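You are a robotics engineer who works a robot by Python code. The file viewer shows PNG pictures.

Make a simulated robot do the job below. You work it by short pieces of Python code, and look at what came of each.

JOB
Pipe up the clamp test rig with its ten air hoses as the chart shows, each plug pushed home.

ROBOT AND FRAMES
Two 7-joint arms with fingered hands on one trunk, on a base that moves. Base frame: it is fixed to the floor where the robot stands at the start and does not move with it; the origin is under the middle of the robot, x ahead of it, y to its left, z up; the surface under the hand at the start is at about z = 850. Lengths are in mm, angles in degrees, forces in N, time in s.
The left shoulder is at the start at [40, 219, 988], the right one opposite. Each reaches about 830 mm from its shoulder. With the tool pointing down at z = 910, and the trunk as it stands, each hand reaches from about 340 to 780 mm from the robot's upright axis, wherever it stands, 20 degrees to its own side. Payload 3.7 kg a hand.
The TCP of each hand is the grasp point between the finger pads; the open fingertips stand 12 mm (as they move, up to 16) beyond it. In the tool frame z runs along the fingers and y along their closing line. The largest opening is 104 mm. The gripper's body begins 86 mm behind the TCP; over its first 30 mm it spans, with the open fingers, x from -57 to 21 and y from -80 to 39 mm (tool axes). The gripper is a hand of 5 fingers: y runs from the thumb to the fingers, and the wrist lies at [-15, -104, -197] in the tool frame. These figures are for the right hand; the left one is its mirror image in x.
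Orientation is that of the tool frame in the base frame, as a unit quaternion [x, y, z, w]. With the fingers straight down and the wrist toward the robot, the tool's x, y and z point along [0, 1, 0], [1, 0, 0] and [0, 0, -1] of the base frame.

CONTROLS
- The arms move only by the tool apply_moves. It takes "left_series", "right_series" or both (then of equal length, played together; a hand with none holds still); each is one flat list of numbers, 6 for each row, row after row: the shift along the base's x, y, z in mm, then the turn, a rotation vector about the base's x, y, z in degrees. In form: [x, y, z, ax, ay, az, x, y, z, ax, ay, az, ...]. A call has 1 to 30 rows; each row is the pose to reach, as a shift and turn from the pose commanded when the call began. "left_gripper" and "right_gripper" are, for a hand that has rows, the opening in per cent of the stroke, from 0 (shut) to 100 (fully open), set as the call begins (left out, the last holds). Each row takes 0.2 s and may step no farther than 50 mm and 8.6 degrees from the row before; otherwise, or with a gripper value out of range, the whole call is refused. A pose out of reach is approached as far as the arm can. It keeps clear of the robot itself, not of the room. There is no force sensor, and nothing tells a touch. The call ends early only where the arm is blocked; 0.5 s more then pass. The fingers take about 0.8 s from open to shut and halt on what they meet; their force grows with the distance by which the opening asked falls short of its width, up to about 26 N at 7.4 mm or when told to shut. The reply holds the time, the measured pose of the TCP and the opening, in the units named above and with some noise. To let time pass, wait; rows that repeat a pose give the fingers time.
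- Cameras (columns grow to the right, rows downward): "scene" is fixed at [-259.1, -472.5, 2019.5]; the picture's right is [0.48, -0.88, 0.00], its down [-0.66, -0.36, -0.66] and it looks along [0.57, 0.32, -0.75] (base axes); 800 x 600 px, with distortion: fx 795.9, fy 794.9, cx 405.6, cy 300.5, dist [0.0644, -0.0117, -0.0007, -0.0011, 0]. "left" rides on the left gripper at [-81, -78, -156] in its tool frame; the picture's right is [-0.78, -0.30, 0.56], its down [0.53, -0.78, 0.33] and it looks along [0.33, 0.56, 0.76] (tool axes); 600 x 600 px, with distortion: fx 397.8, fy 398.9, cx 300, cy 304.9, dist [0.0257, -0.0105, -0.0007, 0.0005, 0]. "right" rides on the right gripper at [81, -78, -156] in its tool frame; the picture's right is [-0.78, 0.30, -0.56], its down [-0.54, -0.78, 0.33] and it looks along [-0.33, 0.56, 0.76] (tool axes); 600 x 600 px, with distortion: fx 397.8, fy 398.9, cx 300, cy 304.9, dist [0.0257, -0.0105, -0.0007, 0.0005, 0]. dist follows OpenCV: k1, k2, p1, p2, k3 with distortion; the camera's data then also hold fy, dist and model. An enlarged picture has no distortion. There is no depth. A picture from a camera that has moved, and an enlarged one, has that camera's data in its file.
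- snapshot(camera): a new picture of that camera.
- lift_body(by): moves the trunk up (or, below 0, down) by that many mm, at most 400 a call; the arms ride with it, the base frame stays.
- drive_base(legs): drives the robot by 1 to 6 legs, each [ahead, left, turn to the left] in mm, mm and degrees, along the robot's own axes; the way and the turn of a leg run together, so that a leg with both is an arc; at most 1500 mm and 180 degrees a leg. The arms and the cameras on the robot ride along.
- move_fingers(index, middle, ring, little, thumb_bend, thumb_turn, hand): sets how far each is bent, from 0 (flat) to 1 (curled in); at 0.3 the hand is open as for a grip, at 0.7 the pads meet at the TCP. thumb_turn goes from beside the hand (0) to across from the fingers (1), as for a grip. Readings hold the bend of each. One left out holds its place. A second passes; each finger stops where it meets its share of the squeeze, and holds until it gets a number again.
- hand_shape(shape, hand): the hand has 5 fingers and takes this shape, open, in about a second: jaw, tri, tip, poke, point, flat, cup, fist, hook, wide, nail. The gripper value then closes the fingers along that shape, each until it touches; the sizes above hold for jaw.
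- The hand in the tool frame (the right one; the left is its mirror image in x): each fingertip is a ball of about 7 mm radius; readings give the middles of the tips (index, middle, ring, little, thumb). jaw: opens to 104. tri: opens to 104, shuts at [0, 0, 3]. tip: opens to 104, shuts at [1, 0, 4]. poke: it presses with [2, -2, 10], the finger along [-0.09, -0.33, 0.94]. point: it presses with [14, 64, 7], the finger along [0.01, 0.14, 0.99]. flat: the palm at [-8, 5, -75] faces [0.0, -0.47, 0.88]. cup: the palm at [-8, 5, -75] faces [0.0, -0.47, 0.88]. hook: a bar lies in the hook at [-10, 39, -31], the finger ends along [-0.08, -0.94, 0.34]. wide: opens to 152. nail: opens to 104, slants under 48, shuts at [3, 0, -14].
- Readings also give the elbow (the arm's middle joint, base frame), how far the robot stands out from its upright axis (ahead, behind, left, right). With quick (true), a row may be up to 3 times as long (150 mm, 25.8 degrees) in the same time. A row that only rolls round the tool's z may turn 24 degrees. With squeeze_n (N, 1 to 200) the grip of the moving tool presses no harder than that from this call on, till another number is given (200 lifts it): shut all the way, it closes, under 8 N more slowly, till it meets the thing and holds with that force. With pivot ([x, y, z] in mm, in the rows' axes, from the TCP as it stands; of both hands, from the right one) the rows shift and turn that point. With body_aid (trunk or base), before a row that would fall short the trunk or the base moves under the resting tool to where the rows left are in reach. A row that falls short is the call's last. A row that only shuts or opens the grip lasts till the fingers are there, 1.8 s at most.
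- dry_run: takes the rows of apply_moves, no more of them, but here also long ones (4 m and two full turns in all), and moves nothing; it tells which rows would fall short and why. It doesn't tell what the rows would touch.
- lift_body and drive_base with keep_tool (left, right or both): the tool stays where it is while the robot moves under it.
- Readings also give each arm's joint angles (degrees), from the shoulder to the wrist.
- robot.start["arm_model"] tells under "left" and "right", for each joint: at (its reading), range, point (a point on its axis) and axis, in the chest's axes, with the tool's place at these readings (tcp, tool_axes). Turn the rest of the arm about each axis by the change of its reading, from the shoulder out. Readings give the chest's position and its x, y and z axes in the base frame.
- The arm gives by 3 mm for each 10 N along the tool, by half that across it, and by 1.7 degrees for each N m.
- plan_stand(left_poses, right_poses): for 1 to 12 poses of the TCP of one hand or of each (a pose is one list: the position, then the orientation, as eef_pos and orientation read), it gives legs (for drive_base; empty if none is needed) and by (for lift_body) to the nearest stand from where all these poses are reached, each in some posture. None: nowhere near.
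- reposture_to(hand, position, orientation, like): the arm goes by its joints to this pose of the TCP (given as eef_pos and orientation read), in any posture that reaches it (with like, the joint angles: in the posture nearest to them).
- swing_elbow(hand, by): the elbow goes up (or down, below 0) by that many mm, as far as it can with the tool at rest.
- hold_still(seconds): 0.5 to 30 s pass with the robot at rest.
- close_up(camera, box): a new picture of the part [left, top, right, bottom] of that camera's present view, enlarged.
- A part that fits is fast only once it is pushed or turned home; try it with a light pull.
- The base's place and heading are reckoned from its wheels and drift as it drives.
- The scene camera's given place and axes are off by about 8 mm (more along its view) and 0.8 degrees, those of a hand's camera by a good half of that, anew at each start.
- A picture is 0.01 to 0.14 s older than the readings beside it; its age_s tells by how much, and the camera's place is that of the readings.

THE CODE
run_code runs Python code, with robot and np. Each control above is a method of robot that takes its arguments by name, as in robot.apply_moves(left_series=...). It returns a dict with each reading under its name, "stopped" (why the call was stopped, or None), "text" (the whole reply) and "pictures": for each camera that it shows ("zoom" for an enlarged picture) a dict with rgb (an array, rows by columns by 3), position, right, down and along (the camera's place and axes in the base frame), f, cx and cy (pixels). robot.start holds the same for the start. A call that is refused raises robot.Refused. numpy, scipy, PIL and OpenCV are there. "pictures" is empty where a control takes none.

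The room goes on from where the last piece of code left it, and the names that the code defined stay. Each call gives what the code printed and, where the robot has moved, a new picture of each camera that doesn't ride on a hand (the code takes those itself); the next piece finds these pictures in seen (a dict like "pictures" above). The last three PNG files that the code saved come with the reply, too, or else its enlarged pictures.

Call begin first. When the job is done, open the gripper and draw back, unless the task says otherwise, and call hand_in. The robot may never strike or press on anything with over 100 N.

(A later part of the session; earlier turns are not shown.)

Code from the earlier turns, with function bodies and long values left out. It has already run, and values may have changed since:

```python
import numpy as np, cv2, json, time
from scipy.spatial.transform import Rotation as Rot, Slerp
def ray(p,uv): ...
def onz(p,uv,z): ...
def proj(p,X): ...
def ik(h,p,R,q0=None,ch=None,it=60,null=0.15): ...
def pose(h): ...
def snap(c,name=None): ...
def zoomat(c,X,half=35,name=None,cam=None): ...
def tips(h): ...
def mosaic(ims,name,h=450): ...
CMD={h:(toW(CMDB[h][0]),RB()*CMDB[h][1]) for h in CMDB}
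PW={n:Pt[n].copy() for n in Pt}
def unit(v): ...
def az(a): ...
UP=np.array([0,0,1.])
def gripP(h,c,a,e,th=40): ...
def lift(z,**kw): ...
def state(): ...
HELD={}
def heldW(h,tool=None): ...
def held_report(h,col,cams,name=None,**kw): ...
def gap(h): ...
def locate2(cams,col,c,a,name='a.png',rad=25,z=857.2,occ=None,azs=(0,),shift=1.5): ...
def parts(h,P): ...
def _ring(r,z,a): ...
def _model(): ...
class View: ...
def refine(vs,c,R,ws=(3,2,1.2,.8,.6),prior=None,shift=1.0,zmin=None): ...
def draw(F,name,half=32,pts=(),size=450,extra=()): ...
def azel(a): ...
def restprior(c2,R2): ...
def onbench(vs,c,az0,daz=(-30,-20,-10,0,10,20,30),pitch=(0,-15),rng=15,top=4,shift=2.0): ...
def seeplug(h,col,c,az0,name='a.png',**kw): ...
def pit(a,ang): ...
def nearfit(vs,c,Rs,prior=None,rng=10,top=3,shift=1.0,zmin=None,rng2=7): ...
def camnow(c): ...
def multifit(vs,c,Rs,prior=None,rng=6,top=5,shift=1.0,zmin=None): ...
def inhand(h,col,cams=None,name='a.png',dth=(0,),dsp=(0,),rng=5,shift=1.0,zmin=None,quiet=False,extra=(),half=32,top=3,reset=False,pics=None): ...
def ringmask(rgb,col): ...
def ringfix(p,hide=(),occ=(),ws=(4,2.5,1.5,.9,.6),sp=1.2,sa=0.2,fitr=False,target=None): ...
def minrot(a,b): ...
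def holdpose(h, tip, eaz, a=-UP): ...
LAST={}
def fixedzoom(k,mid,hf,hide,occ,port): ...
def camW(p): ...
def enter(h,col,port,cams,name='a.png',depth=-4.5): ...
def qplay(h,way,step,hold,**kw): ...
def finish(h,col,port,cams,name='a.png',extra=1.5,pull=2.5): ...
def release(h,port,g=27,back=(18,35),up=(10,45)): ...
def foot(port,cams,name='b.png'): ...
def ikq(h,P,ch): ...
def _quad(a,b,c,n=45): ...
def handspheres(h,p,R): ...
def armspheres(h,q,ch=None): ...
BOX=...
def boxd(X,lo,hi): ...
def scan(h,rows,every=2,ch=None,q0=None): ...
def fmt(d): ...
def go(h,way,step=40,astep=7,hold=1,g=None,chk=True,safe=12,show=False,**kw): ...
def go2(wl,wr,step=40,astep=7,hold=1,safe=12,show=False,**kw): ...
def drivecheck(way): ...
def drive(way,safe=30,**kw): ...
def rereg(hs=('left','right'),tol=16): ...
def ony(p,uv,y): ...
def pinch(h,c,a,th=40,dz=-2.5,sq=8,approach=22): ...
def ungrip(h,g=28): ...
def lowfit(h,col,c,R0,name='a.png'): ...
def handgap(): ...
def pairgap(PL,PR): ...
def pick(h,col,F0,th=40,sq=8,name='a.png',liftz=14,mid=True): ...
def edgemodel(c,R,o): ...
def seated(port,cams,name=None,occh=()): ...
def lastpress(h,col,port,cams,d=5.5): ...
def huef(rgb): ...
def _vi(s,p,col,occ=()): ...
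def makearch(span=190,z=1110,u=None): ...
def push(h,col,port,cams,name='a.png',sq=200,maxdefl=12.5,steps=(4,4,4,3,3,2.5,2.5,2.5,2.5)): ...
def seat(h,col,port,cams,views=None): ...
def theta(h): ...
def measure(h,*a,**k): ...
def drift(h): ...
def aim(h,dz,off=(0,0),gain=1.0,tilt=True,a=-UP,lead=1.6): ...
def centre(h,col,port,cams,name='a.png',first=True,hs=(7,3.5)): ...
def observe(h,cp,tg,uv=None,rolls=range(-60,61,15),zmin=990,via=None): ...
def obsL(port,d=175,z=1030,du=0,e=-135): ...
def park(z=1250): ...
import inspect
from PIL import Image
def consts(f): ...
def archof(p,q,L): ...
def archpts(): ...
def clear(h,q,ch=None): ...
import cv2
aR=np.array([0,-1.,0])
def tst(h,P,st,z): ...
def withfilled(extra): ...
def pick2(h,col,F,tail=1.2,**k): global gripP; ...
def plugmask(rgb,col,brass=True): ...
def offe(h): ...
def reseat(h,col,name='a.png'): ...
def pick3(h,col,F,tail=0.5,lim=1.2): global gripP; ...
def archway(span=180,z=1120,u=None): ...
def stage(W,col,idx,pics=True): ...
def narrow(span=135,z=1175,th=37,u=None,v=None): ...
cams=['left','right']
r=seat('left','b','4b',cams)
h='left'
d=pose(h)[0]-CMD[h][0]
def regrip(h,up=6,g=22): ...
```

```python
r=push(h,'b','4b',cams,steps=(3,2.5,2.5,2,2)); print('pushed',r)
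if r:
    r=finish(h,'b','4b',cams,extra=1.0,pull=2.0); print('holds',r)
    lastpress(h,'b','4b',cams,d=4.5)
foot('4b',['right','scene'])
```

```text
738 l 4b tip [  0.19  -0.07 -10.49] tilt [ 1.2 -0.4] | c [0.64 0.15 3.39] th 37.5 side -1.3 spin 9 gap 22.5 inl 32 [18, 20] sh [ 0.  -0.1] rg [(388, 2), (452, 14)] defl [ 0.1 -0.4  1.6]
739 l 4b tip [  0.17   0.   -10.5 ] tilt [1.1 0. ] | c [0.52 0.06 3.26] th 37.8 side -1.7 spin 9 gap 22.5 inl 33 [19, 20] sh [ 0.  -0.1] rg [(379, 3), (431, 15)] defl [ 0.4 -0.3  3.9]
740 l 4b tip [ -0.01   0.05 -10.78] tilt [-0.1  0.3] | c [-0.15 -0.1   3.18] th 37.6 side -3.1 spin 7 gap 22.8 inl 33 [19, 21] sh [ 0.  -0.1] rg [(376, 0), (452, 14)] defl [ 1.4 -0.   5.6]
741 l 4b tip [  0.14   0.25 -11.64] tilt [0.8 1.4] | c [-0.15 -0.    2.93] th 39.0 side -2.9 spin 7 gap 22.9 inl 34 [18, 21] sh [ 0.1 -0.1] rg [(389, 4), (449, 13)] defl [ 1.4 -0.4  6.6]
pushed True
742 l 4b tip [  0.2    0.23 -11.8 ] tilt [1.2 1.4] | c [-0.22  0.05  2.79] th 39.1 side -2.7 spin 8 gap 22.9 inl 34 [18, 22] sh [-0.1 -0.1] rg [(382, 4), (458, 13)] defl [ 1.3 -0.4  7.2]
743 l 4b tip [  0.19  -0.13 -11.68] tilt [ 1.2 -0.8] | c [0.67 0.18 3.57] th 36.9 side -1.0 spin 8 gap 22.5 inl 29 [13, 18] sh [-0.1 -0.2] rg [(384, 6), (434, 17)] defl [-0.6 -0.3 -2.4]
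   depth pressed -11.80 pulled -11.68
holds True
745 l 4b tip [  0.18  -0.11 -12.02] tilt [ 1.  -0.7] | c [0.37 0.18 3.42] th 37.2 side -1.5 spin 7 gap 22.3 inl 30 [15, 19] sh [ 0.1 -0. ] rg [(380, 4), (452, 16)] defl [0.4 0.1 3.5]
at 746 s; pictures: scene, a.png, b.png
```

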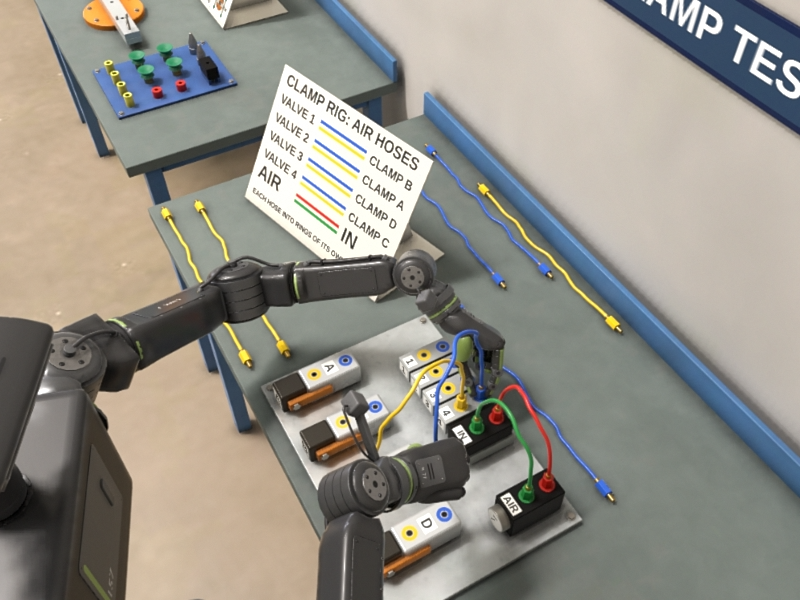

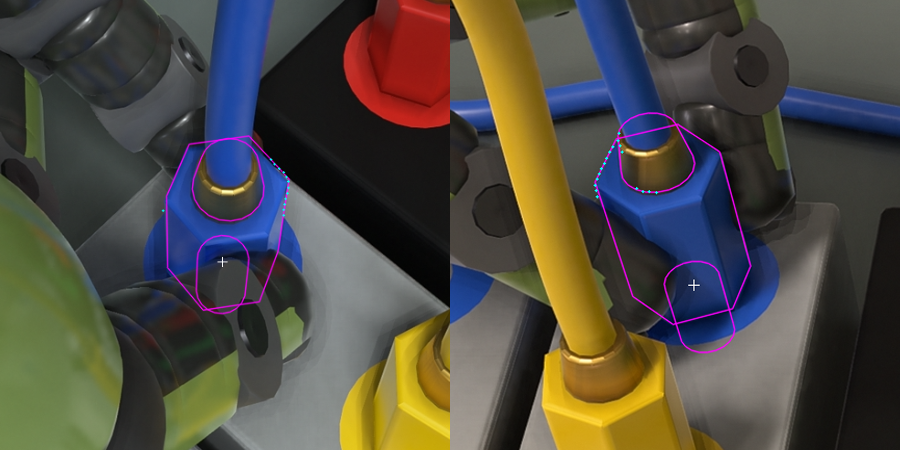

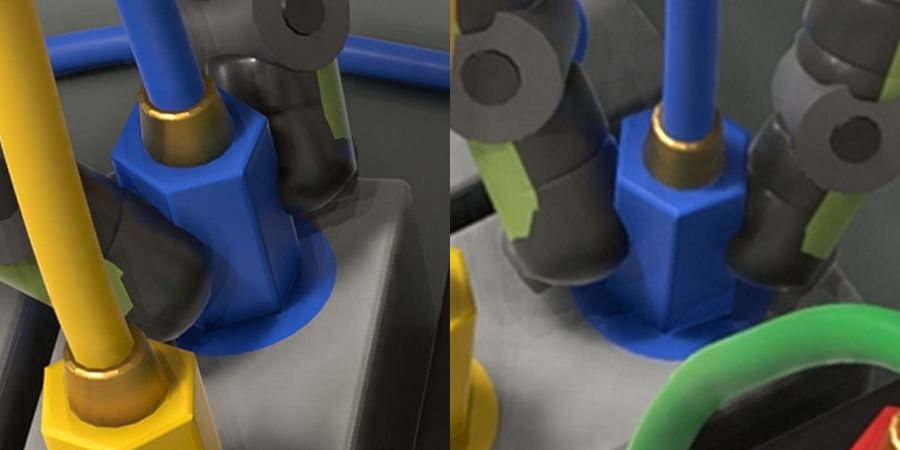

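```python
lastpress(h,'b','4b',cams,d=7.5)
release(h,'4b',g=24,back=(18,40),up=(10,50))
print(seated('4b',['left','right','scene'],'a.png',occh=['left','right']))
inhand('right','b',['right'],dth=(-8,0,8),dsp=(-10,0,10),name='b.png')
```

```text
748 l 4b tip [  0.14   0.1  -12.23] tilt [0.8 0.6] | c [-0.05  0.11  3.04] th 38.2 side -2.4 spin 8 gap 22.4 inl 35 [15, 24] sh [0.2 0. ] rg [(395, 6), (425, 11)] defl [1.1 0.3 7.2]
4b gap under body -0.37 mm tilt [ 0.6 -0.3] score 0.77 ['left', 'right', 'scene']
(np.float64(-0.3705981315393402), [array([[[ 83,  91,  90],
        [ 83,  91,  89],
        [ 82,  91,  89],
        ...,
        [149,  25,  19],
        [148,  25,  18],
        [149,  25,  19]],

       [[ 83,  92,  89],
        [ 83,  92,  89],
        [ 83,  91,  89],
        ...,
        [148,  24,  18],
        [149,  24,  19],
        [149,  24,  19]],

       [[ 82,  91,  88],
        [ 83,  92,  89],
        [ 83,  92,  89],
        ...,
        [150,  24,  18],
        [149,  24,  18],
        [148,  24,  18]],

       ...,

       [[ 71,  74,  72],
        [ 72,  74,  72],
        [ 71,  73,  72],
        ...,
        [147, 127,  41],
        [144, 124,  44],
        [143, 124,  48]],

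       [[ 71,  74,  71],
        [ 71,  73,  71],
        [ 71,  73,  72],
        ...,
        [146, 126,  39],
        [145, 125,  43],
        [143, 125,  47]],

       [[ 72,  74,  72],
        [ 72,  74,  72],
        [ 72,  73,  72],
        ...,
        [146, 126,  38],
        [146, 126,  43],
        [144, 125,  46]]], shape=(360, 360, 3), dtype=uint8), array([[[150, 116,  32],
        [149, 115,  32],
        [147, 114,  32],
        ...,
        [ 69,  67,  62],
        [ 69,  68,  63],
        [ 68,  67,  62]],

       [[150, 116,  32],
        [148, 115,  32],
        [147, 114,  32],
        ...,
        [ 68,  67,  62],
        [ 68,  68,  63],
        [ 68,  67,  63]],

       [[151, 116,  32],
        [148, 115,  32],
        [148, 114,  32],
        ...,
        [ 67,  67,  63],
        [ 67,  67,  62],
        [ 68,  67,  63]],

       ...,

       [[ 38,  35,  31],
        [ 36,  33,  29],
        [ 34,  31,  28],
        ...,
        [ 28,  27,  24],
        [ 38,  37,  35],
        [ 26,  24,  23]],

       [[ 37,  33,  30],
        [ 35,  32,  28],
        [ 34,  31,  28],
        ...,
        [ 30,  28,  26],
        [ 37,  35,  34],
        [ 25,  22,  21]],

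       [[ 35,  31,  29],
        [ 34,  31,  28],
        [ 34,  31,  28],
        ...,
        [ 33,  31,  30],
        [ 36,  34,  33],
        [ 24,  21,  20]]], shape=(360, 360, 3), dtype=uint8), array([[[ 19,  19,  17],
        [ 19,  19,  17],
        [ 19,  19,  17],
        ...,
        [104, 110, 104],
        [103, 109, 103],
        [103, 109, 102]],

       [[ 18,  18,  16],
        [ 19,  19,  17],
        [ 20,  20,  18],
        ...,
        [105, 111, 105],
        [104, 110, 104],
        [103, 109, 102]],

       [[ 17,  17,  16],
        [ 19,  19,  18],
        [ 22,  21,  19],
        ...,
        [106, 111, 105],
        [105, 111, 104],
        [104, 110, 103]],

       ...,

       [[ 98,  75,  10],
        [106,  82,  16],
        [116,  91,  22],
        ...,
        [197,  49,  41],
        [195,  50,  42],
        [193,  51,  41]],

       [[101,  78,  13],
        [108,  84,  18],
        [117,  93,  23],
        ...,
        [196,  50,  42],
        [194,  50,  42],
        [190,  51,  41]],

       [[106,  82,  17],
        [114,  90,  22],
        [120,  96,  26],
        ...,
        [196,  50,  43],
        [192,  50,  42],
        [189,  50,  41]]], shape=(360, 360, 3), dtype=uint8)])
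753 right c [ 3.76  1.33 -0.27] th 39.0 side -0.5 spin -1 off e 0.4 al -5.9 gap 24.4 | tilt [ 3.34 -8.81] inl 39 [41] sh []
at 753 s; pictures: scene, a.png, b.png
```

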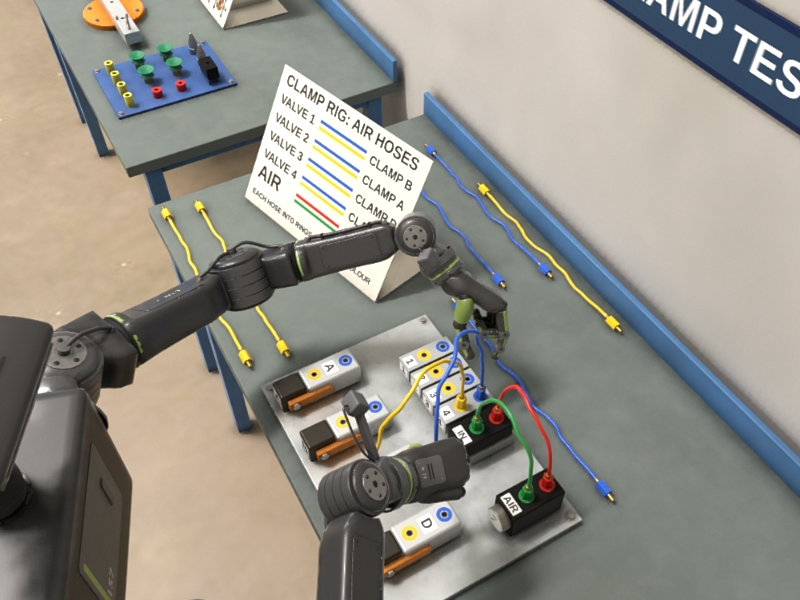

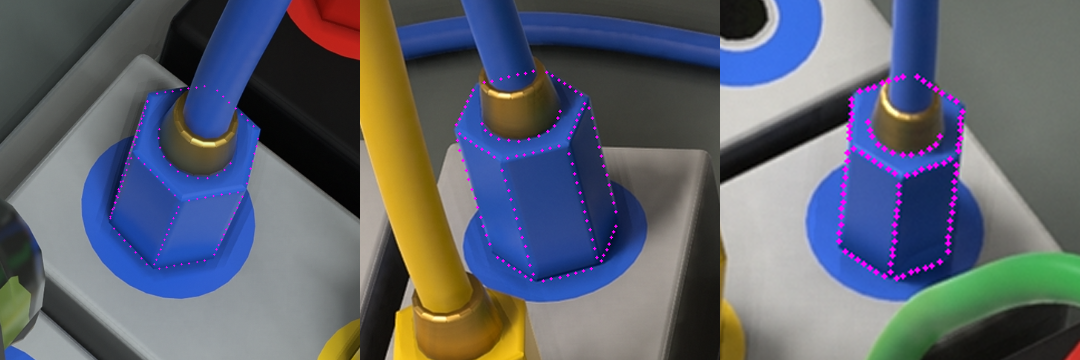

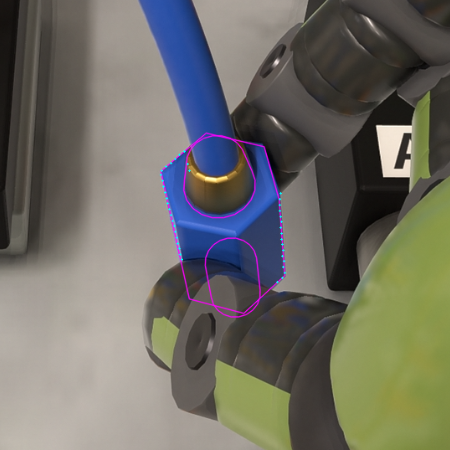

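```python
port='Cb'
for e in (85,95,105,115):
    P=holdpose('right',PW[port]+[0,0,-8],e); q,er,m=ik('right',*P); print(e,np.round(q),round(er),round(m),fmt(clear('right',q)))
for d,z,e in ((175,1030,-135),(200,1050,-135),(200,1030,-120)):
    P=obsL(port,d=d,z=z,e=e); q,er,m=ik('left',*P); print(d,z,e,np.round(q),round(er),round(m),fmt(clear('left',q)), round(pairgap(P,holdpose('right',PW[port]+[0,0,32],100))))
```

```text
85 [  80.   19.  -90.   94. -127.   41.  -93.] 0 37 chart 373 rig 7 top 80 wall 435 plugs 9 arch 16
95 [  83.   18.  -93.   88. -106.   33. -116.] 0 41 chart 371 rig 7 top 80 wall 435 plugs 15 arch 22
105 [  77.   16.  -84.   80.  -89.   40. -144.] 0 28 chart 368 rig 7 top 80 wall 446 plugs 21 arch 28
115 [  70.   11.  -70.   71.  -85.   53. -165.] 0 7 chart 365 rig 7 top 80 wall 473 plugs 28 arch 35
175 1030 -135 [ 50.  71. -30.  92. 118. -78.   4.] 0 37 chart 194 rig 122 top 158 wall 463 plugs 171 arch 134 164
200 1050 -135 [ 53.  73. -30.  89. 121. -81.   3.] 0 34 chart 191 rig 142 top 170 wall 463 plugs 199 arch 158 195
200 1030 -120 [ 44.  86. -33. 102. 122. -60.  11.] 0 42 chart 183 rig 122 top 194 wall 475 plugs 191 arch 168 191
at 753 s; pictures: none, as the robot has not moved
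```

```python
wl=[gripP('left',[440,190,1060],-UP,az(-128),40),obsL(port,d=175,z=1030)]
wr=[holdpose('right',[352,-10,985],90),holdpose('right',PW[port]+[0,-2,32],98)]
go2(wl,wr,step=20,hold=2,show=True)
cams=['right','left']; h='right'
M=measure(h,'b',port,cams,dth=(-8,-4,0,4,8),dsp=(-10,0,10),top=3,rng=6)
```

```text
left chart 125 rig 66 top 147 wall 308 plugs 51 arch 56
right chart 381 rig 47 top 120 wall 403 plugs 33 arch 25
756 r Cb tip [ 0.66 -4.27 28.26] tilt [-3.  -4.4] | c [1.87 1.28 2.64] th 43.0 side -3.9 spin -4 gap 25.0 inl 91 [48, 69] sh [ 0.  -0.6] rg [(448, 0), (648, 90)] defl [ 2.  -0.7 -0.4]
at 756 s; pictures: scene, a.png
```

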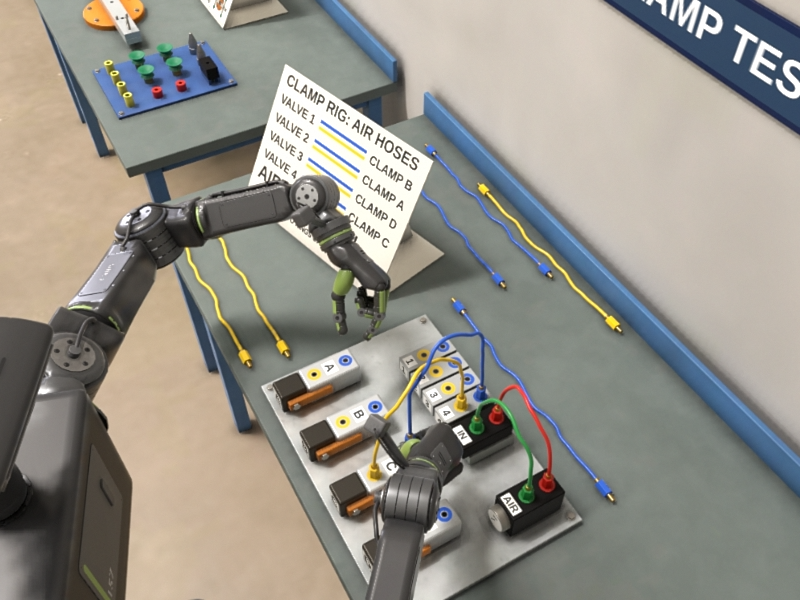

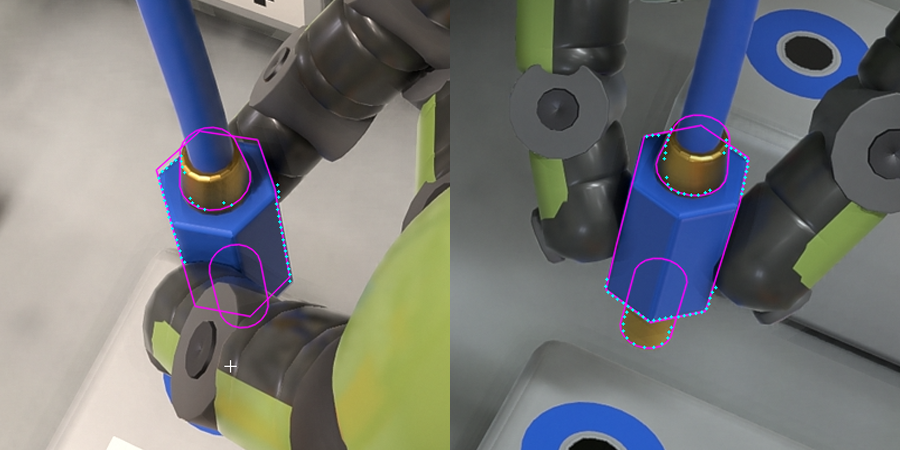

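```python
def unload(h,k=1.0):
    for i in range(2):
        d=pose(h)[0]-CMD[h][0]
        if np.linalg.norm(d)<1.8: break
        qplay(h,[(CMD[h][0]+d*k,None)],4,2)
def seat2(h,col,port,cams):
    r=enter(h,col,port,cams); print('entered',r)
    if not r: return False
    r=push(h,col,port,cams,maxdefl=11.5); print('pushed',r)
    if not r and LAST['err'][2]<-6.5:
        unload(h); al=offe(h)[1]; print('al',al)
        if al<-1.5:
            regrip(h,up=min(7,1.5-al)); measure(h,col,port,cams)
            r=push(h,col,port,cams,steps=(3,2.5,2.5,2,2,2)); print('pushed',r)
    if r:
        r=finish(h,col,port,cams,extra=1.0,pull=2.0); print('holds',r)
        if r: lastpress(h,col,port,cams,d=6.5)
    foot(port,[cams[1],'scene'])
    return r
print(type(LAST), list(LAST.keys()) if isinstance(LAST,dict) else None)
ok=centre(h,'b',port,cams,first=False,hs=(14,6,3.2)); print(ok)
```

```text
<class 'dict'> ['left', 'right']
758 r Cb tip [-1.06  0.18 14.45] tilt [-0.3 -0.6] | c [1.86 1.36 2.69] th 43.7 side -4.4 spin -4 gap 25.0 inl 95 [46, 73] sh [-0.1 -0.2] rg [(442, 0), (575, 71)] defl [ 1.1 -0.3  0.1]
759 r Cb tip [-0.27 -0.95  6.26] tilt [-0.1 -0. ] | c [1.99 1.63 2.72] th 43.4 side -4.3 spin -4 gap 25.0 inl 84 [45, 57] sh [-0.2 -0.6] rg [(400, 0), (511, 59)] defl [ 0.6 -1.4  0.3]
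760 r Cb tip [ 0.54 -0.28  4.22] tilt [2.5 0.5] | c [1.95 1.57 2.69] th 43.4 side -2.2 spin -4 gap 25.5 inl 81 [44, 54] sh [-0.3 -0.7] rg [(425, 0), (512, 53)] defl [ 0.1 -1.8  1.3]
True
at 760 s; pictures: scene, a.png
```

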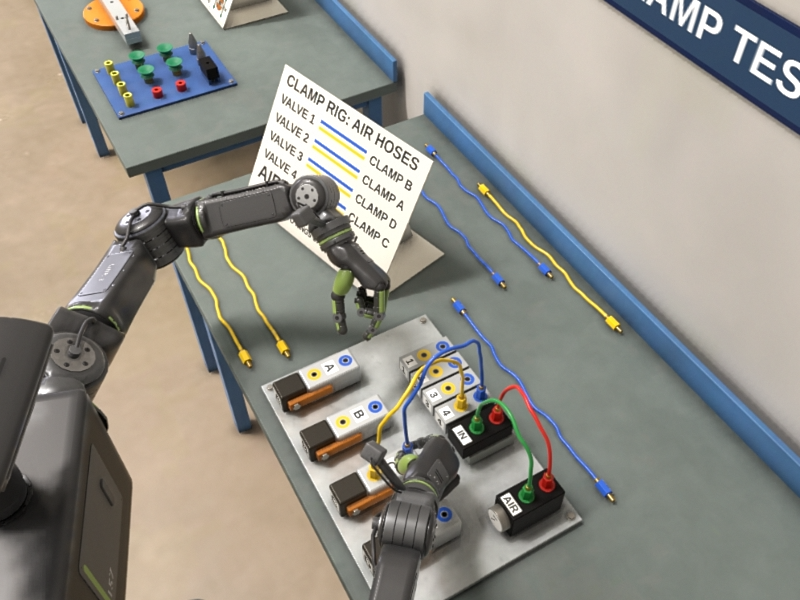

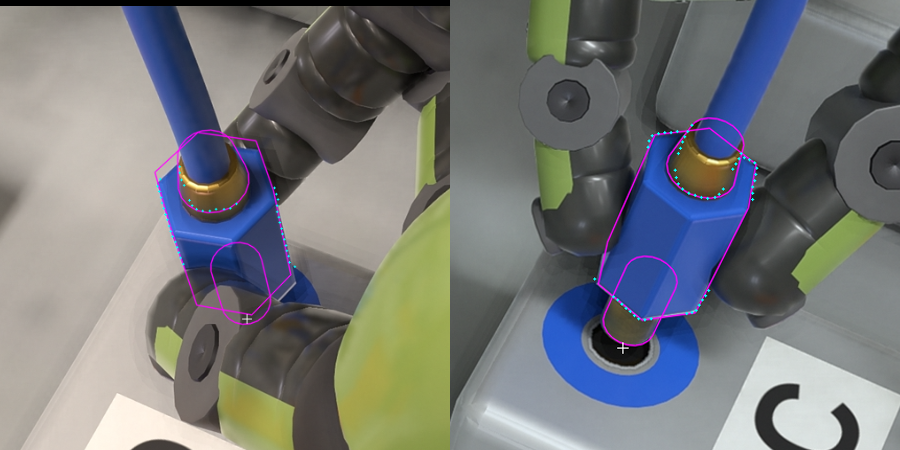

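```python
def seat2(h,col,port,cams):
    r=enter(h,col,port,cams); print('entered',r)
    if not r: return False
    r=push(h,col,port,cams,maxdefl=11.5); print('pushed',r)
    if not r and LAST[h]['err'][2]<-6.5:
        unload(h); al=offe(h)[1]; print('al',al)
        if al<-1.5:
            regrip(h,up=min(7,1.5-al)); measure(h,col,port,cams)
            r=push(h,col,port,cams,steps=(3,2.5,2.5,2,2,2)); print('pushed',r)
    if r:
        r=finish(h,col,port,cams,extra=1.0,pull=2.0); print('holds',r)
        if r: lastpress(h,col,port,cams,d=6.5)
    foot(port,[cams[1],'scene'])
    return r
print(LAST[h].keys())
M=measure(h,'b',port,cams,dth=(-6,-3,0,3,6),dsp=(-10,0,10),top=3,rng=5)
```

```text
dict_keys(['c', 'R', 'a', 'tip', 'n', 'inl', 'sh', 'M', 'vs', 'A', 'cmd', 'port', 'tool', 'err', 'defl'])
760 r Cb tip [ 0.58 -0.2   4.19] tilt [2.7 0.5] | c [2.05 1.54 2.62] th 43.4 side -2.0 spin -5 gap 25.5 inl 78 [44, 52] sh [-0.3 -0.6] rg [(423, 0), (535, 58)] defl [ 0.1 -1.8  1.2]
at 760 s; pictures: a.png
```

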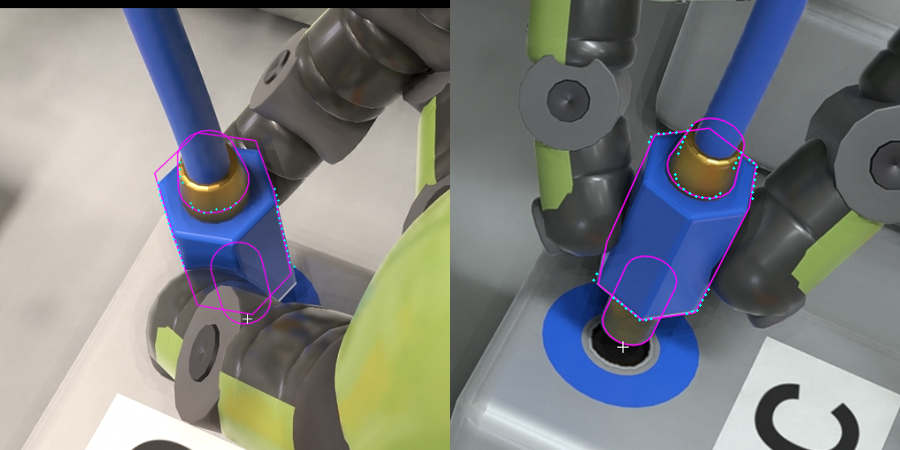

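```python
r=seat2(h,'b',port,cams); print(r)
```

```text
761 r Cb tip [ 0.36  1.06 -3.42] tilt [4.1 2.1] | c [1.86 0.63 2.65] th 42.1 side -0.6 spin -3 gap 23.5 inl 54 [24, 40] sh [-0.   0.1] rg [(449, 0), (468, 30)] defl [ 0.7 -1.   2.4]
entered True
763 r Cb tip [ 0.21  0.03 -6.  ] tilt [ 3.2 -0.2] | c [1.99 1.07 2.19] th 44.3 side -1.9 spin -3 gap 22.8 inl 46 [28, 37] sh [ 0.4 -0.1] rg [(406, 0), (437, 20)] defl [ 0.8 -1.1  3.4]
764 r Cb tip [ 0.05 -0.05 -6.92] tilt [ 0.7 -0.9] | c [2.73 1.26 1.79] th 44.7 side -4.6 spin -3 gap 22.5 inl 56 [42, 39] sh [-0.  -0.1] rg [(437, 0), (453, 14)] defl [ 1.3 -1.5  5.7]
765 r Cb tip [ 0.08 -0.13 -8.04] tilt [ 0.9 -1.3] | c [2.88 1.46 1.82] th 45.4 side -4.3 spin -0 gap 22.4 inl 40 [28, 26] sh [0.1 0.1] rg [(449, 0), (422, 18)] defl [ 1.5 -1.6  8.5]
766 r Cb tip [  0.    -0.09 -11.48] tilt [ 0.1 -0.6] | c [2.98 1.65 1.58] th 44.7 side -5.0 spin -0 gap 22.4 inl 44 [35, 26] sh [-0.1 -0.1] rg [(419, 0), (438, 3)] defl [ 1.8 -1.8  7.8]
pushed True
766 r Cb tip [  0.02  -0.11 -11.37] tilt [ 0.2 -0.7] | c [3.  1.6 1.5] th 44.8 side -5.0 spin -0 gap 22.4 inl 43 [35, 25] sh [-0.2 -0.2] rg [(423, 0), (412, 0)] defl [ 1.8 -1.7  8.8]
768 r Cb tip [  0.13   0.02 -11.59] tilt [0.9 0. ] | c [1.73 0.95 2.24] th 43.7 side -3.5 spin -1 gap 23.4 inl 36 [25, 27] sh [0.1 0. ] rg [(418, 8), (452, 15)] defl [ 0.4 -1.5 -0.3]
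   depth pressed -11.37 pulled -11.59
holds True
769 r Cb tip [  0.1   -0.02 -11.91] tilt [ 0.6 -0.2] | c [2.28 0.79 1.89] th 44.3 side -4.3 spin -2 gap 23.4 inl 38 [17, 29] sh [0.  0.1] rg [(426, 7), (433, 4)] defl [ 1.9 -2.4  7.3]
True
at 770 s; pictures: scene, a.png, b.png
```

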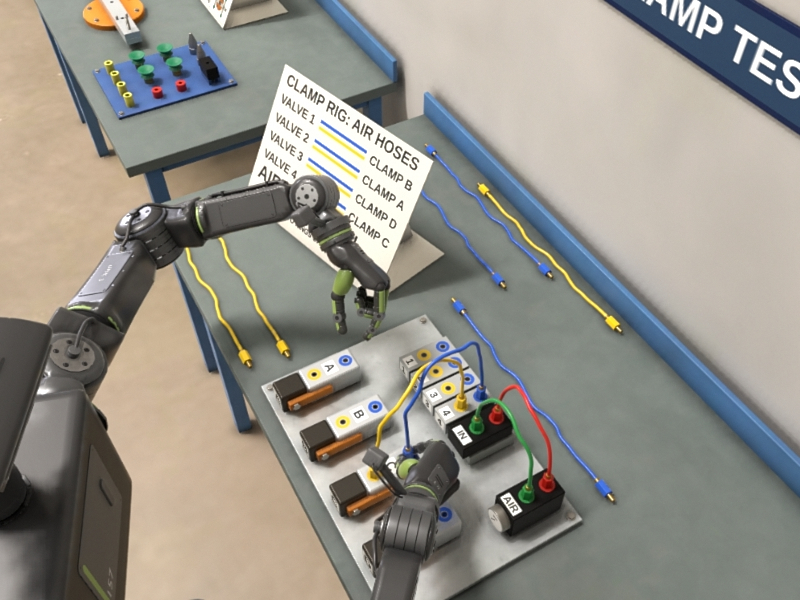

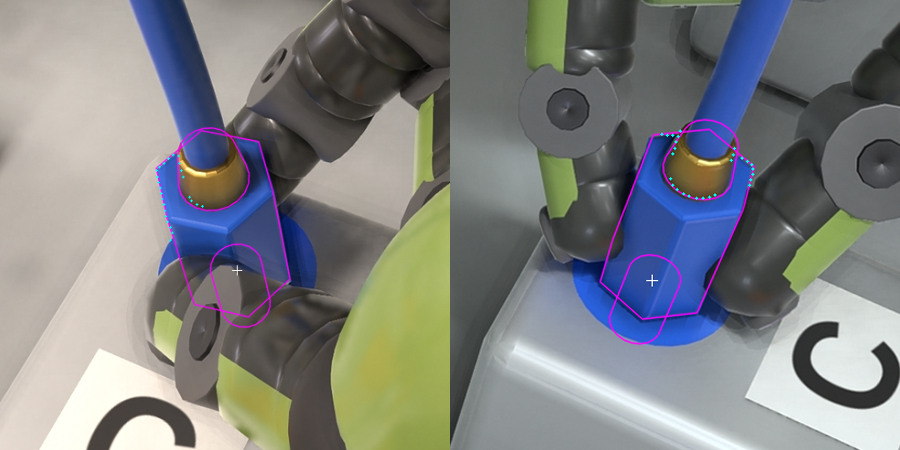

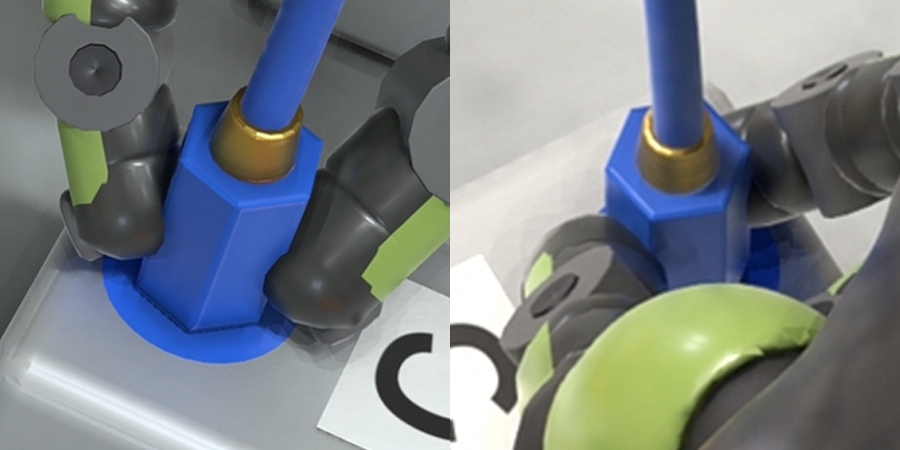

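```python
unload(h); print(offe(h))
regrip(h,up=3.5); M=measure(h,'b',port,cams)
qplay(h,[(None,None)],3,1,**{h+'_gripper':0,'squeeze_n':200})
lastpress(h,'b',port,cams,d=7.5)
release(h,port,g=24,back=(18,40),up=(10,50))
_=seated(port,['left','right','scene'],'a.png',occh=['left','right'])
```

```text
(0.6856293193322786, -1.391511496806943)
regrip shift [-0.04 -0.87  0.  ] gap 24.282709898197115 offe (0.4547477040152017, 1.6495397808373664)
776 r Cb tip [  0.13  -0.32 -11.75] tilt [0.8 0.2] | c [ 0.97 -0.44  5.91] th 43.5 side -3.7 spin 1 gap 24.3 inl 39 [28, 28] sh [-0.1  0.1] rg [(405, 0), (487, 20)] defl [ 1.  -1.7  0.9]
778 r Cb tip [  0.37  -0.18 -11.6 ] tilt [ 2.3 -1.1] | c [ 1.62 -0.12  5.33] th 45.2 side -2.8 spin -2 gap 23.3 inl 31 [26, 22] sh [-0.1  0.1] rg [(432, 8), (403, 9)] defl [ 1.8 -2.4  7.6]
Cb gap under body -0.01 mm tilt [ 1.6 -0.7] score 0.78 ['left', 'right']
at 783 s; pictures: scene, a.png
```

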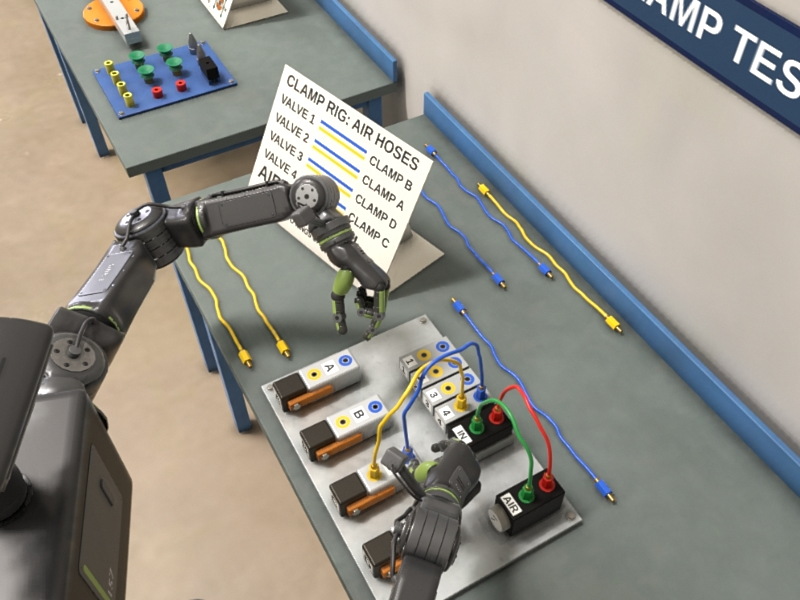

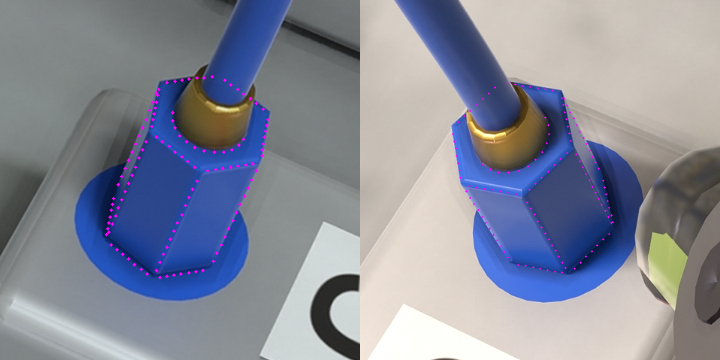

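```python
def leave():
    r=CMD['right'][0]
    go('right',[(r+[0,-45,25],None),(np.array([r[0],r[1]-60,1060.]),None)],step=25,show=True)
    lift(1225)
    park(1280)
leave()
drive([(-130,200,18),(90,200,18)])
rereg(); state()
```

```text
right chart 433 rig 67 top 134 wall 386 plugs 60 arch 50
left chart 244 rig 236 top 273 wall 463 plugs 252 arch 154
right chart 556 rig 246 top 321 wall 311 plugs 226 arch 150
drive chart 242 rig 272 top 324 wall 282 plugs 251 arch 139
stand [ 87.7  201.38  17.89]
reg [[], ['1y', '1b', '2y', '2b', '3y', '3b']] [-0.32  2.27 -4.26] res 0.15
stand [ 90.32 199.32  17.57] chest z 1224.8000000000006
left [ 395.92  505.53 1282.  ] cmd [ 394.56  505.74 1281.99] q [ 102.9   54.2  -49.   115.8   96.7 -103.5   39.4] open 26.1 elbow [ 167.57  714.53 1284.4 ]
right [ 554.7   138.06 1259.2 ] cmd [ 554.5   138.48 1259.03] q [ 113.4   58.8  -72.2  109.9  -77.5   85.3 -158.2] open 26.6 elbow [ 433.41 -197.63 1303.  ]
at 794 s; pictures: scene
```

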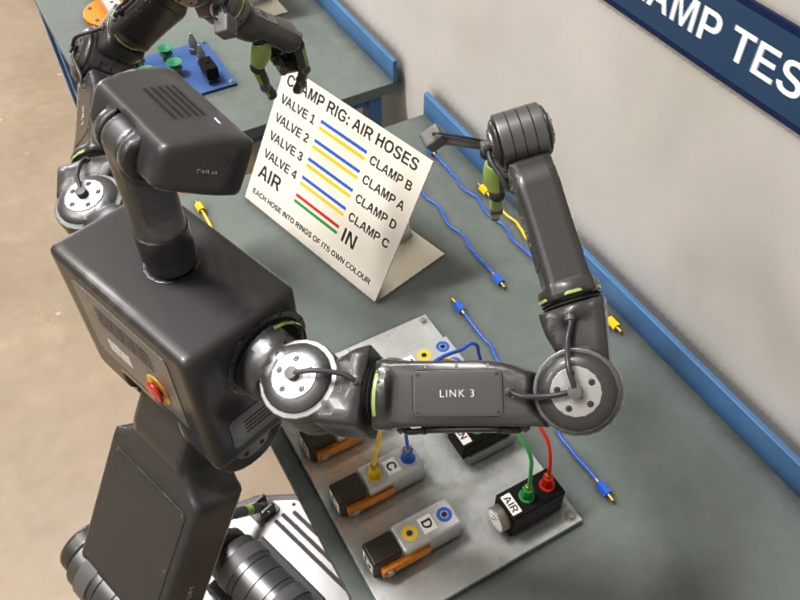

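```python
c=np.array([838,105,857.2])
way=[gripP('right',c+[-130,0,300],aR,-UP,80),gripP('right',c+[-40,0,170],az(-80),-UP,60),gripP('right',c+[-25,0,95],az(-70),-UP,45)]
ok=go('right',way,g=26,show=True,hold=2)
F=seeplug('right','y',c,-90)
p=snap('right','b.png')
```

```text
right chart 154 rig 51 top 128 wall 51 plugs 187 arch 85
plug [838.9  106.36 857.84] az,el [-89.55   0.18] spin -8 inl 99 [115] sh []
   rel GP [ 25.8    1.02 -92.64] meas-cmd [ 0.09  0.35 -1.73]
at 798 s; pictures: scene, a.png, b.png
```

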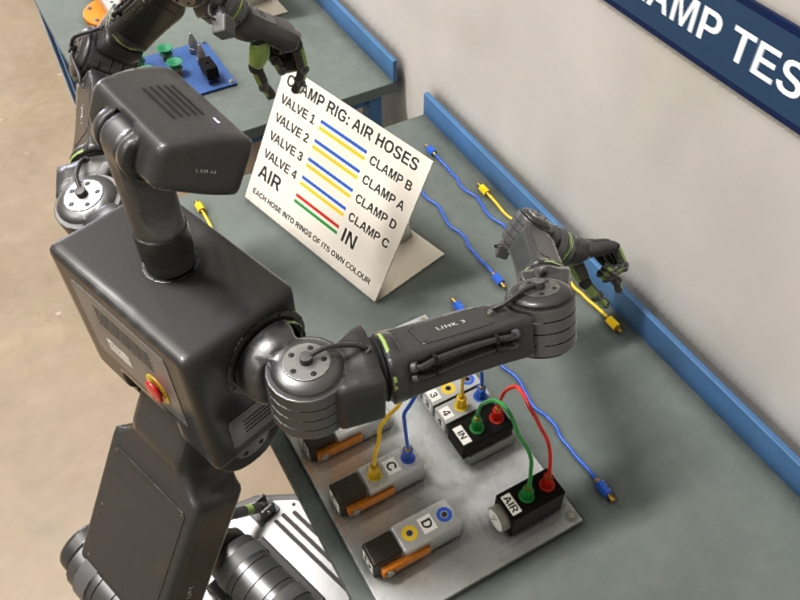

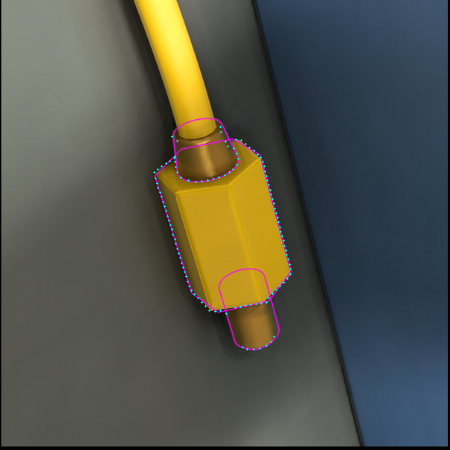

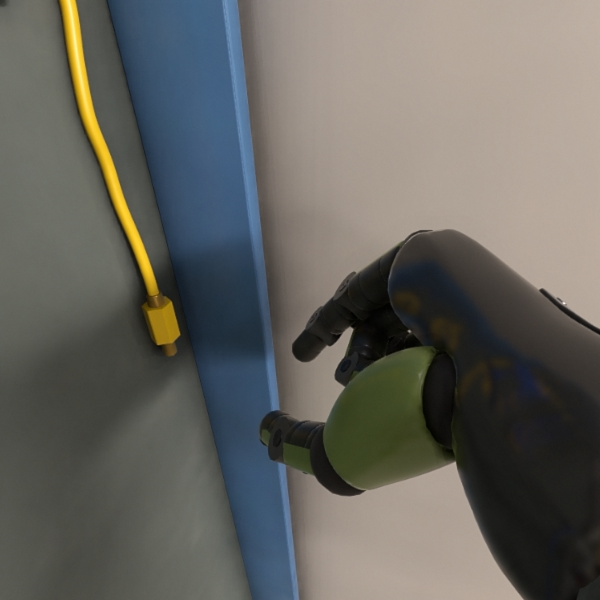

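```python
for uv in ((107,0),(176,290),(252,598)): print('foot',onz(p,uv,850))
for uv in ((72,60),(100,150),(140,250)): print('hose',onz(p,uv,853.5))
u0=onz(p,(176,290),850)[0]
for uv in ((224,0),(262,290),(290,590)):
    o,d=ray(p,uv) if isinstance(ray(p,uv),tuple) else (np.array(p['position']),ray(p,uv))
    t=(u0-o[0])/d[0]; print('top',o+t*d)
X,r=handspheres('right',np.zeros(3),Rot.identity()); print(np.c_[X,r].round(0))
```

```text
foot [868.22 258.1  850.  ]
foot [866.52 110.3  850.  ]
foot [ 870.13 -335.5   850.  ]
hose [835.14 236.59 853.5 ]
hose [835.56 202.04 853.5 ]
hose [842.28 149.62 853.5 ]
top [866.52 254.29 909.06]
top [866.52 120.08 911.83]
top [ 866.52 -261.39  906.5 ]
[[   0.   18.   -2.    9.]
 [   0.  -18.   -2.    9.]
 [   0.   30.  -25.   10.]
 [   0.  -32.  -25.   11.]
 [   0.  -45.  -55.   14.]
 [   8.  -42.  -88.   18.]
 [ -28.   20.  -33.   11.]
 [ -44.   18.  -46.   11.]
 [ -15.   36.  -60.   14.]
 [ -42.   28.  -68.   14.]
 [   5.   36.  -58.   14.]
 [ -38.    0.  -88.   20.]
 [ -10.    0.  -88.   25.]
 [ -30.  -28. -112.   25.]
 [  -5.  -28. -112.   27.]
 [ -15.  -58. -137.   36.]
 [ -15. -104. -197.   55.]
 [  82.  -86. -165.   24.]
 [  50.  -90. -168.   14.]
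 [  80. -102. -190.    8.]]
at 798 s; pictures: none, as the robot has not moved
```

```python
BOX[-1]=([866,-443,850],[900,860,912])
for yaw in (-65,-55,-45):
    for th in (50,65,80):
        P=gripP('right',np.array([836,200,858.]),az(yaw),-UP,th); q,e,m=ik('right',*P)
        X,r=handspheres('right',*P); d=boxd(X,*[np.array(b,float) for b in BOX[-1]])-r
        print(yaw,th,np.round(q),round(e),round(m),fmt(clear('right',q)),np.round(d[:11]))
```

```text
-65 50 [  78.    5. -119.   35. -133.   52. -137.] 0 28 chart 83 rig -3 top 38 wall 30 plugs 136 arch 7 [ 6. 39.  1. 56. 73. 78.  2.  7. -3. 16.  2.]
-65 65 [  80.   13. -114.   41. -125.   45. -140.] 0 32 chart 110 rig -4 top 47 wall 21 plugs 147 arch 16 [ 6. 38. -2. 53. 67. 73. -3.  0. -3. 15. -4.]
-65 80 [  79.   19. -106.   41. -110.   38. -151.] 0 21 chart 147 rig -8 top 52 wall 12 plugs 147 arch 22 [ 5. 38. -5. 50. 61. 68. -8. -8. -3. 10. -7.]
-55 50 [  81.   12. -121.   47. -138.   47. -136.] 0 26 chart 105 rig 4 top 38 wall 35 plugs 139 arch 16 [ 8. 38.  6. 56. 75. 84.  4.  8.  4. 18. 11.]
-55 65 [  81.   17. -115.   47. -123.   38. -146.] 0 26 chart 129 rig -3 top 47 wall 23 plugs 148 arch 28 [ 8. 37.  2. 52. 67. 76. -3. -0. -1. 15.  4.]
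-55 80 [  78.   21. -104.   41. -101.   34. -169.] 0 3 chart 164 rig -9 top 52 wall 11 plugs 144 arch 24 [  7.  36.  -2.  48.  59.  68. -10.  -8.  -3.  10.  -3.]
-45 50 [  82.   17. -122.   54. -143.   39. -138.] 0 21 chart 134 rig 6 top 38 wall 39 plugs 135 arch 30 [11. 36. 12. 55. 75. 88.  6.  9. 12. 20. 21.]
-45 65 [  83.   20. -118.   50. -118.   30. -157.] 0 15 chart 154 rig -2 top 47 wall 25 plugs 150 arch 40 [10. 35.  7. 50. 65. 78. -2. -1.  3. 15. 12.]
-45 80 [  88.   23. -129.   46.  -83.   21. -172.] 63 0 chart 201 rig -10 top 67 wall 1 plugs 178 arch 65 [  9.  34.   2.  45.  55.  66. -10.  -8.  -3.  10.   3.]
at 798 s; pictures: none, as the robot has not moved
```

```python
aH=az(-50); cH=np.array([835.,200,857.2])
for th in (36,42):
    P=gripP('right',cH,aH,-UP,th); q,e,m=ik('right',*P); X,r=handspheres('right',*P); d=boxd(X,*[np.array(b,float) for b in BOX[-1]])-r
    print(th,np.round(q),round(e),round(m),fmt(clear('right',q)),np.round(d[:11]))
ok=go('right',[gripP('right',cH+[-20,0,95],aH,-UP,42),gripP('right',cH+[-3,0,30],aH,-UP,40)],g=18,step=20,hold=3,show=True)
z=zoomat('right',cH,45); im=z['rgb'].copy(); pp,R=pose('right'); T=tips('right')
for t in (T[0],T[4]):
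    X=pp+R.apply(t); print(X); uv=proj(z,X*[1,1,0]+[0,0,853.5]); cv2.circle(im,(int(uv[0]),int(uv[1])),4,(255,0,255),-1)
for v in range(160,250,10):
    uv=proj(z,np.array([835,v,853.5])); cv2.circle(im,(int(uv[0]),int(uv[1])),2,(0,255,255),-1)
    uv=proj(z,np.array([867,v,850.])); cv2.circle(im,(int(uv[0]),int(uv[1])),2,(255,0,0),-1)
Image.fromarray(im).save('/tmp/a.png')
```

```text
36 [  79.    9. -128.   49. -150.   52. -130.] 0 14 chart 109 rig 11 top 16 wall 45 plugs 123 arch 8 [11. 39. 13. 59. 82. 96. 13. 17. 17. 24. 23.]
42 [  81.   11. -125.   51. -147.   48. -132.] 0 17 chart 112 rig 10 top 31 wall 44 plugs 129 arch 15 [11. 39. 12. 58. 80. 92. 10. 14. 13. 21. 21.]
right chart 110 rig 14 top 59 wall 48 plugs 145 arch 32
[843.97 210.21 886.75]
[818.8  189.02 888.81]
at 801 s; pictures: scene, a.png
```

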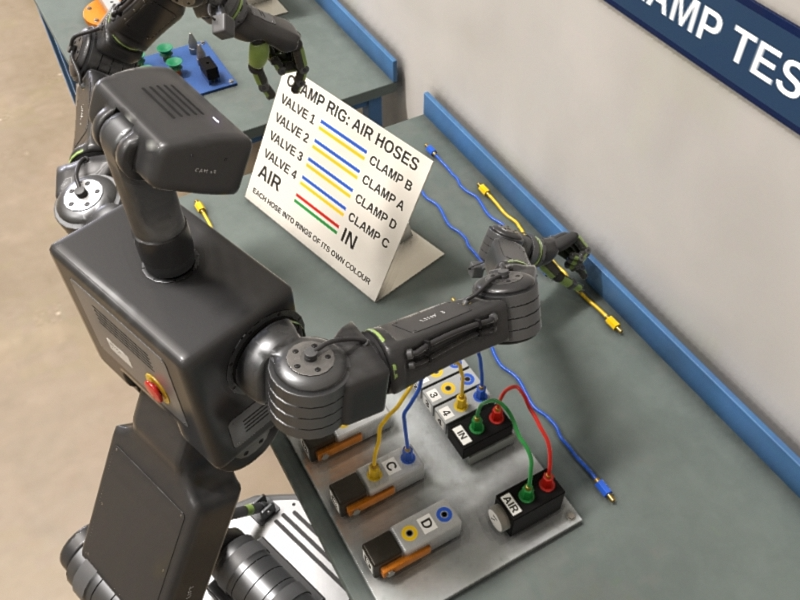

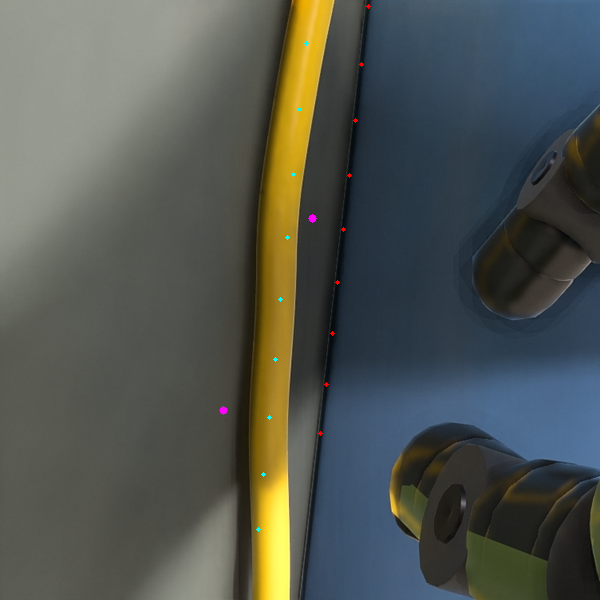

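```python
P=gripP('right',cH+[-0.5,0,-1.5],aH,-UP,40)
go('right',[gripP('right',cH+[-0.5,0,14],aH,-UP,40),P],step=7,hold=3)
print('defl',pose('right')[0]-CMD['right'][0])
qplay('right',[(None,None)],3,5,right_gripper=0,squeeze_n=7)
print(gap('right'))
z1=zoomat('right',cH,45)
go('right',[(P[0]+[-3,0,15],None),(P[0]+[-25,-15,25],None)],step=7,hold=1)
z2=zoomat('right',pose('right')[0],45); print(gap('right'))
mosaic([z1['rgb'],z2['rgb']],'a.png',450)
```

```text
defl [-0.28 -0.54  1.62]
13.651373557265218
13.497036711811965
at 807 s; pictures: scene, a.png
```

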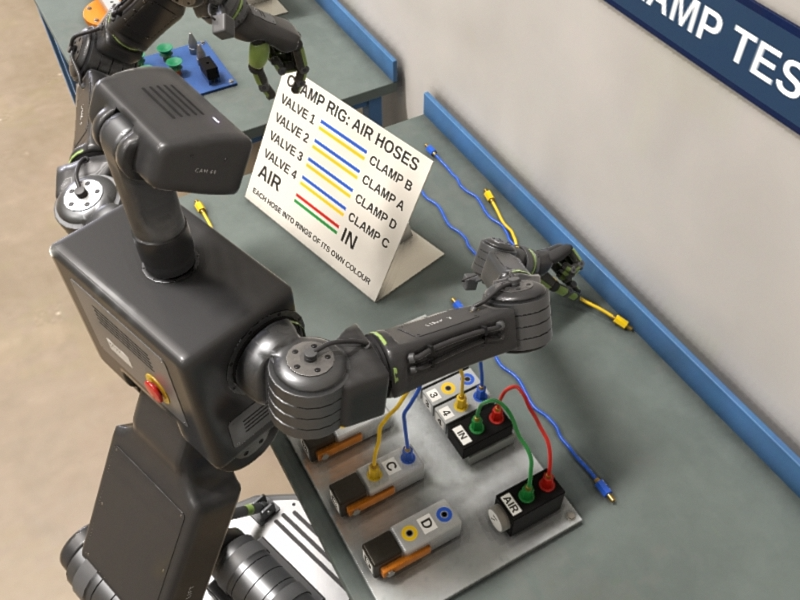

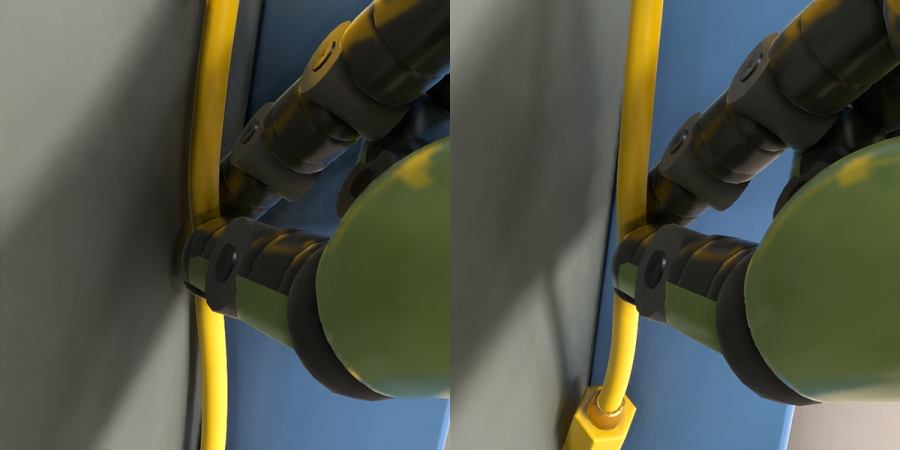

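```python
way=[gripP('right',np.array([790,180,895.]),az(-70),-UP,42),gripP('right',np.array([745,150,895.]),az(-88),-UP,45),gripP('right',np.array([745,120,885.]),az(-92),-UP,45),gripP('right',np.array([745,115,860.]),az(-92),-UP,45)]
go('right',way,step=12,hold=2,show=True)
print(gap('right'))
ungrip('right',26)
go('right',[gripP('right',np.array([745,100,900.]),az(-92),-UP,45),gripP('right',np.array([755,30,932.]),az(-90),-UP,40)],step=20,hold=2,show=True)
p=snap('right','b.png')
```

```text
right chart 70 rig 40 top 36 wall 74 plugs 131 arch 19
14.298601330200098
right chart 103 rig 69 top 49 wall 95 plugs 127 arch 15
at 814 s; pictures: scene, b.png
```

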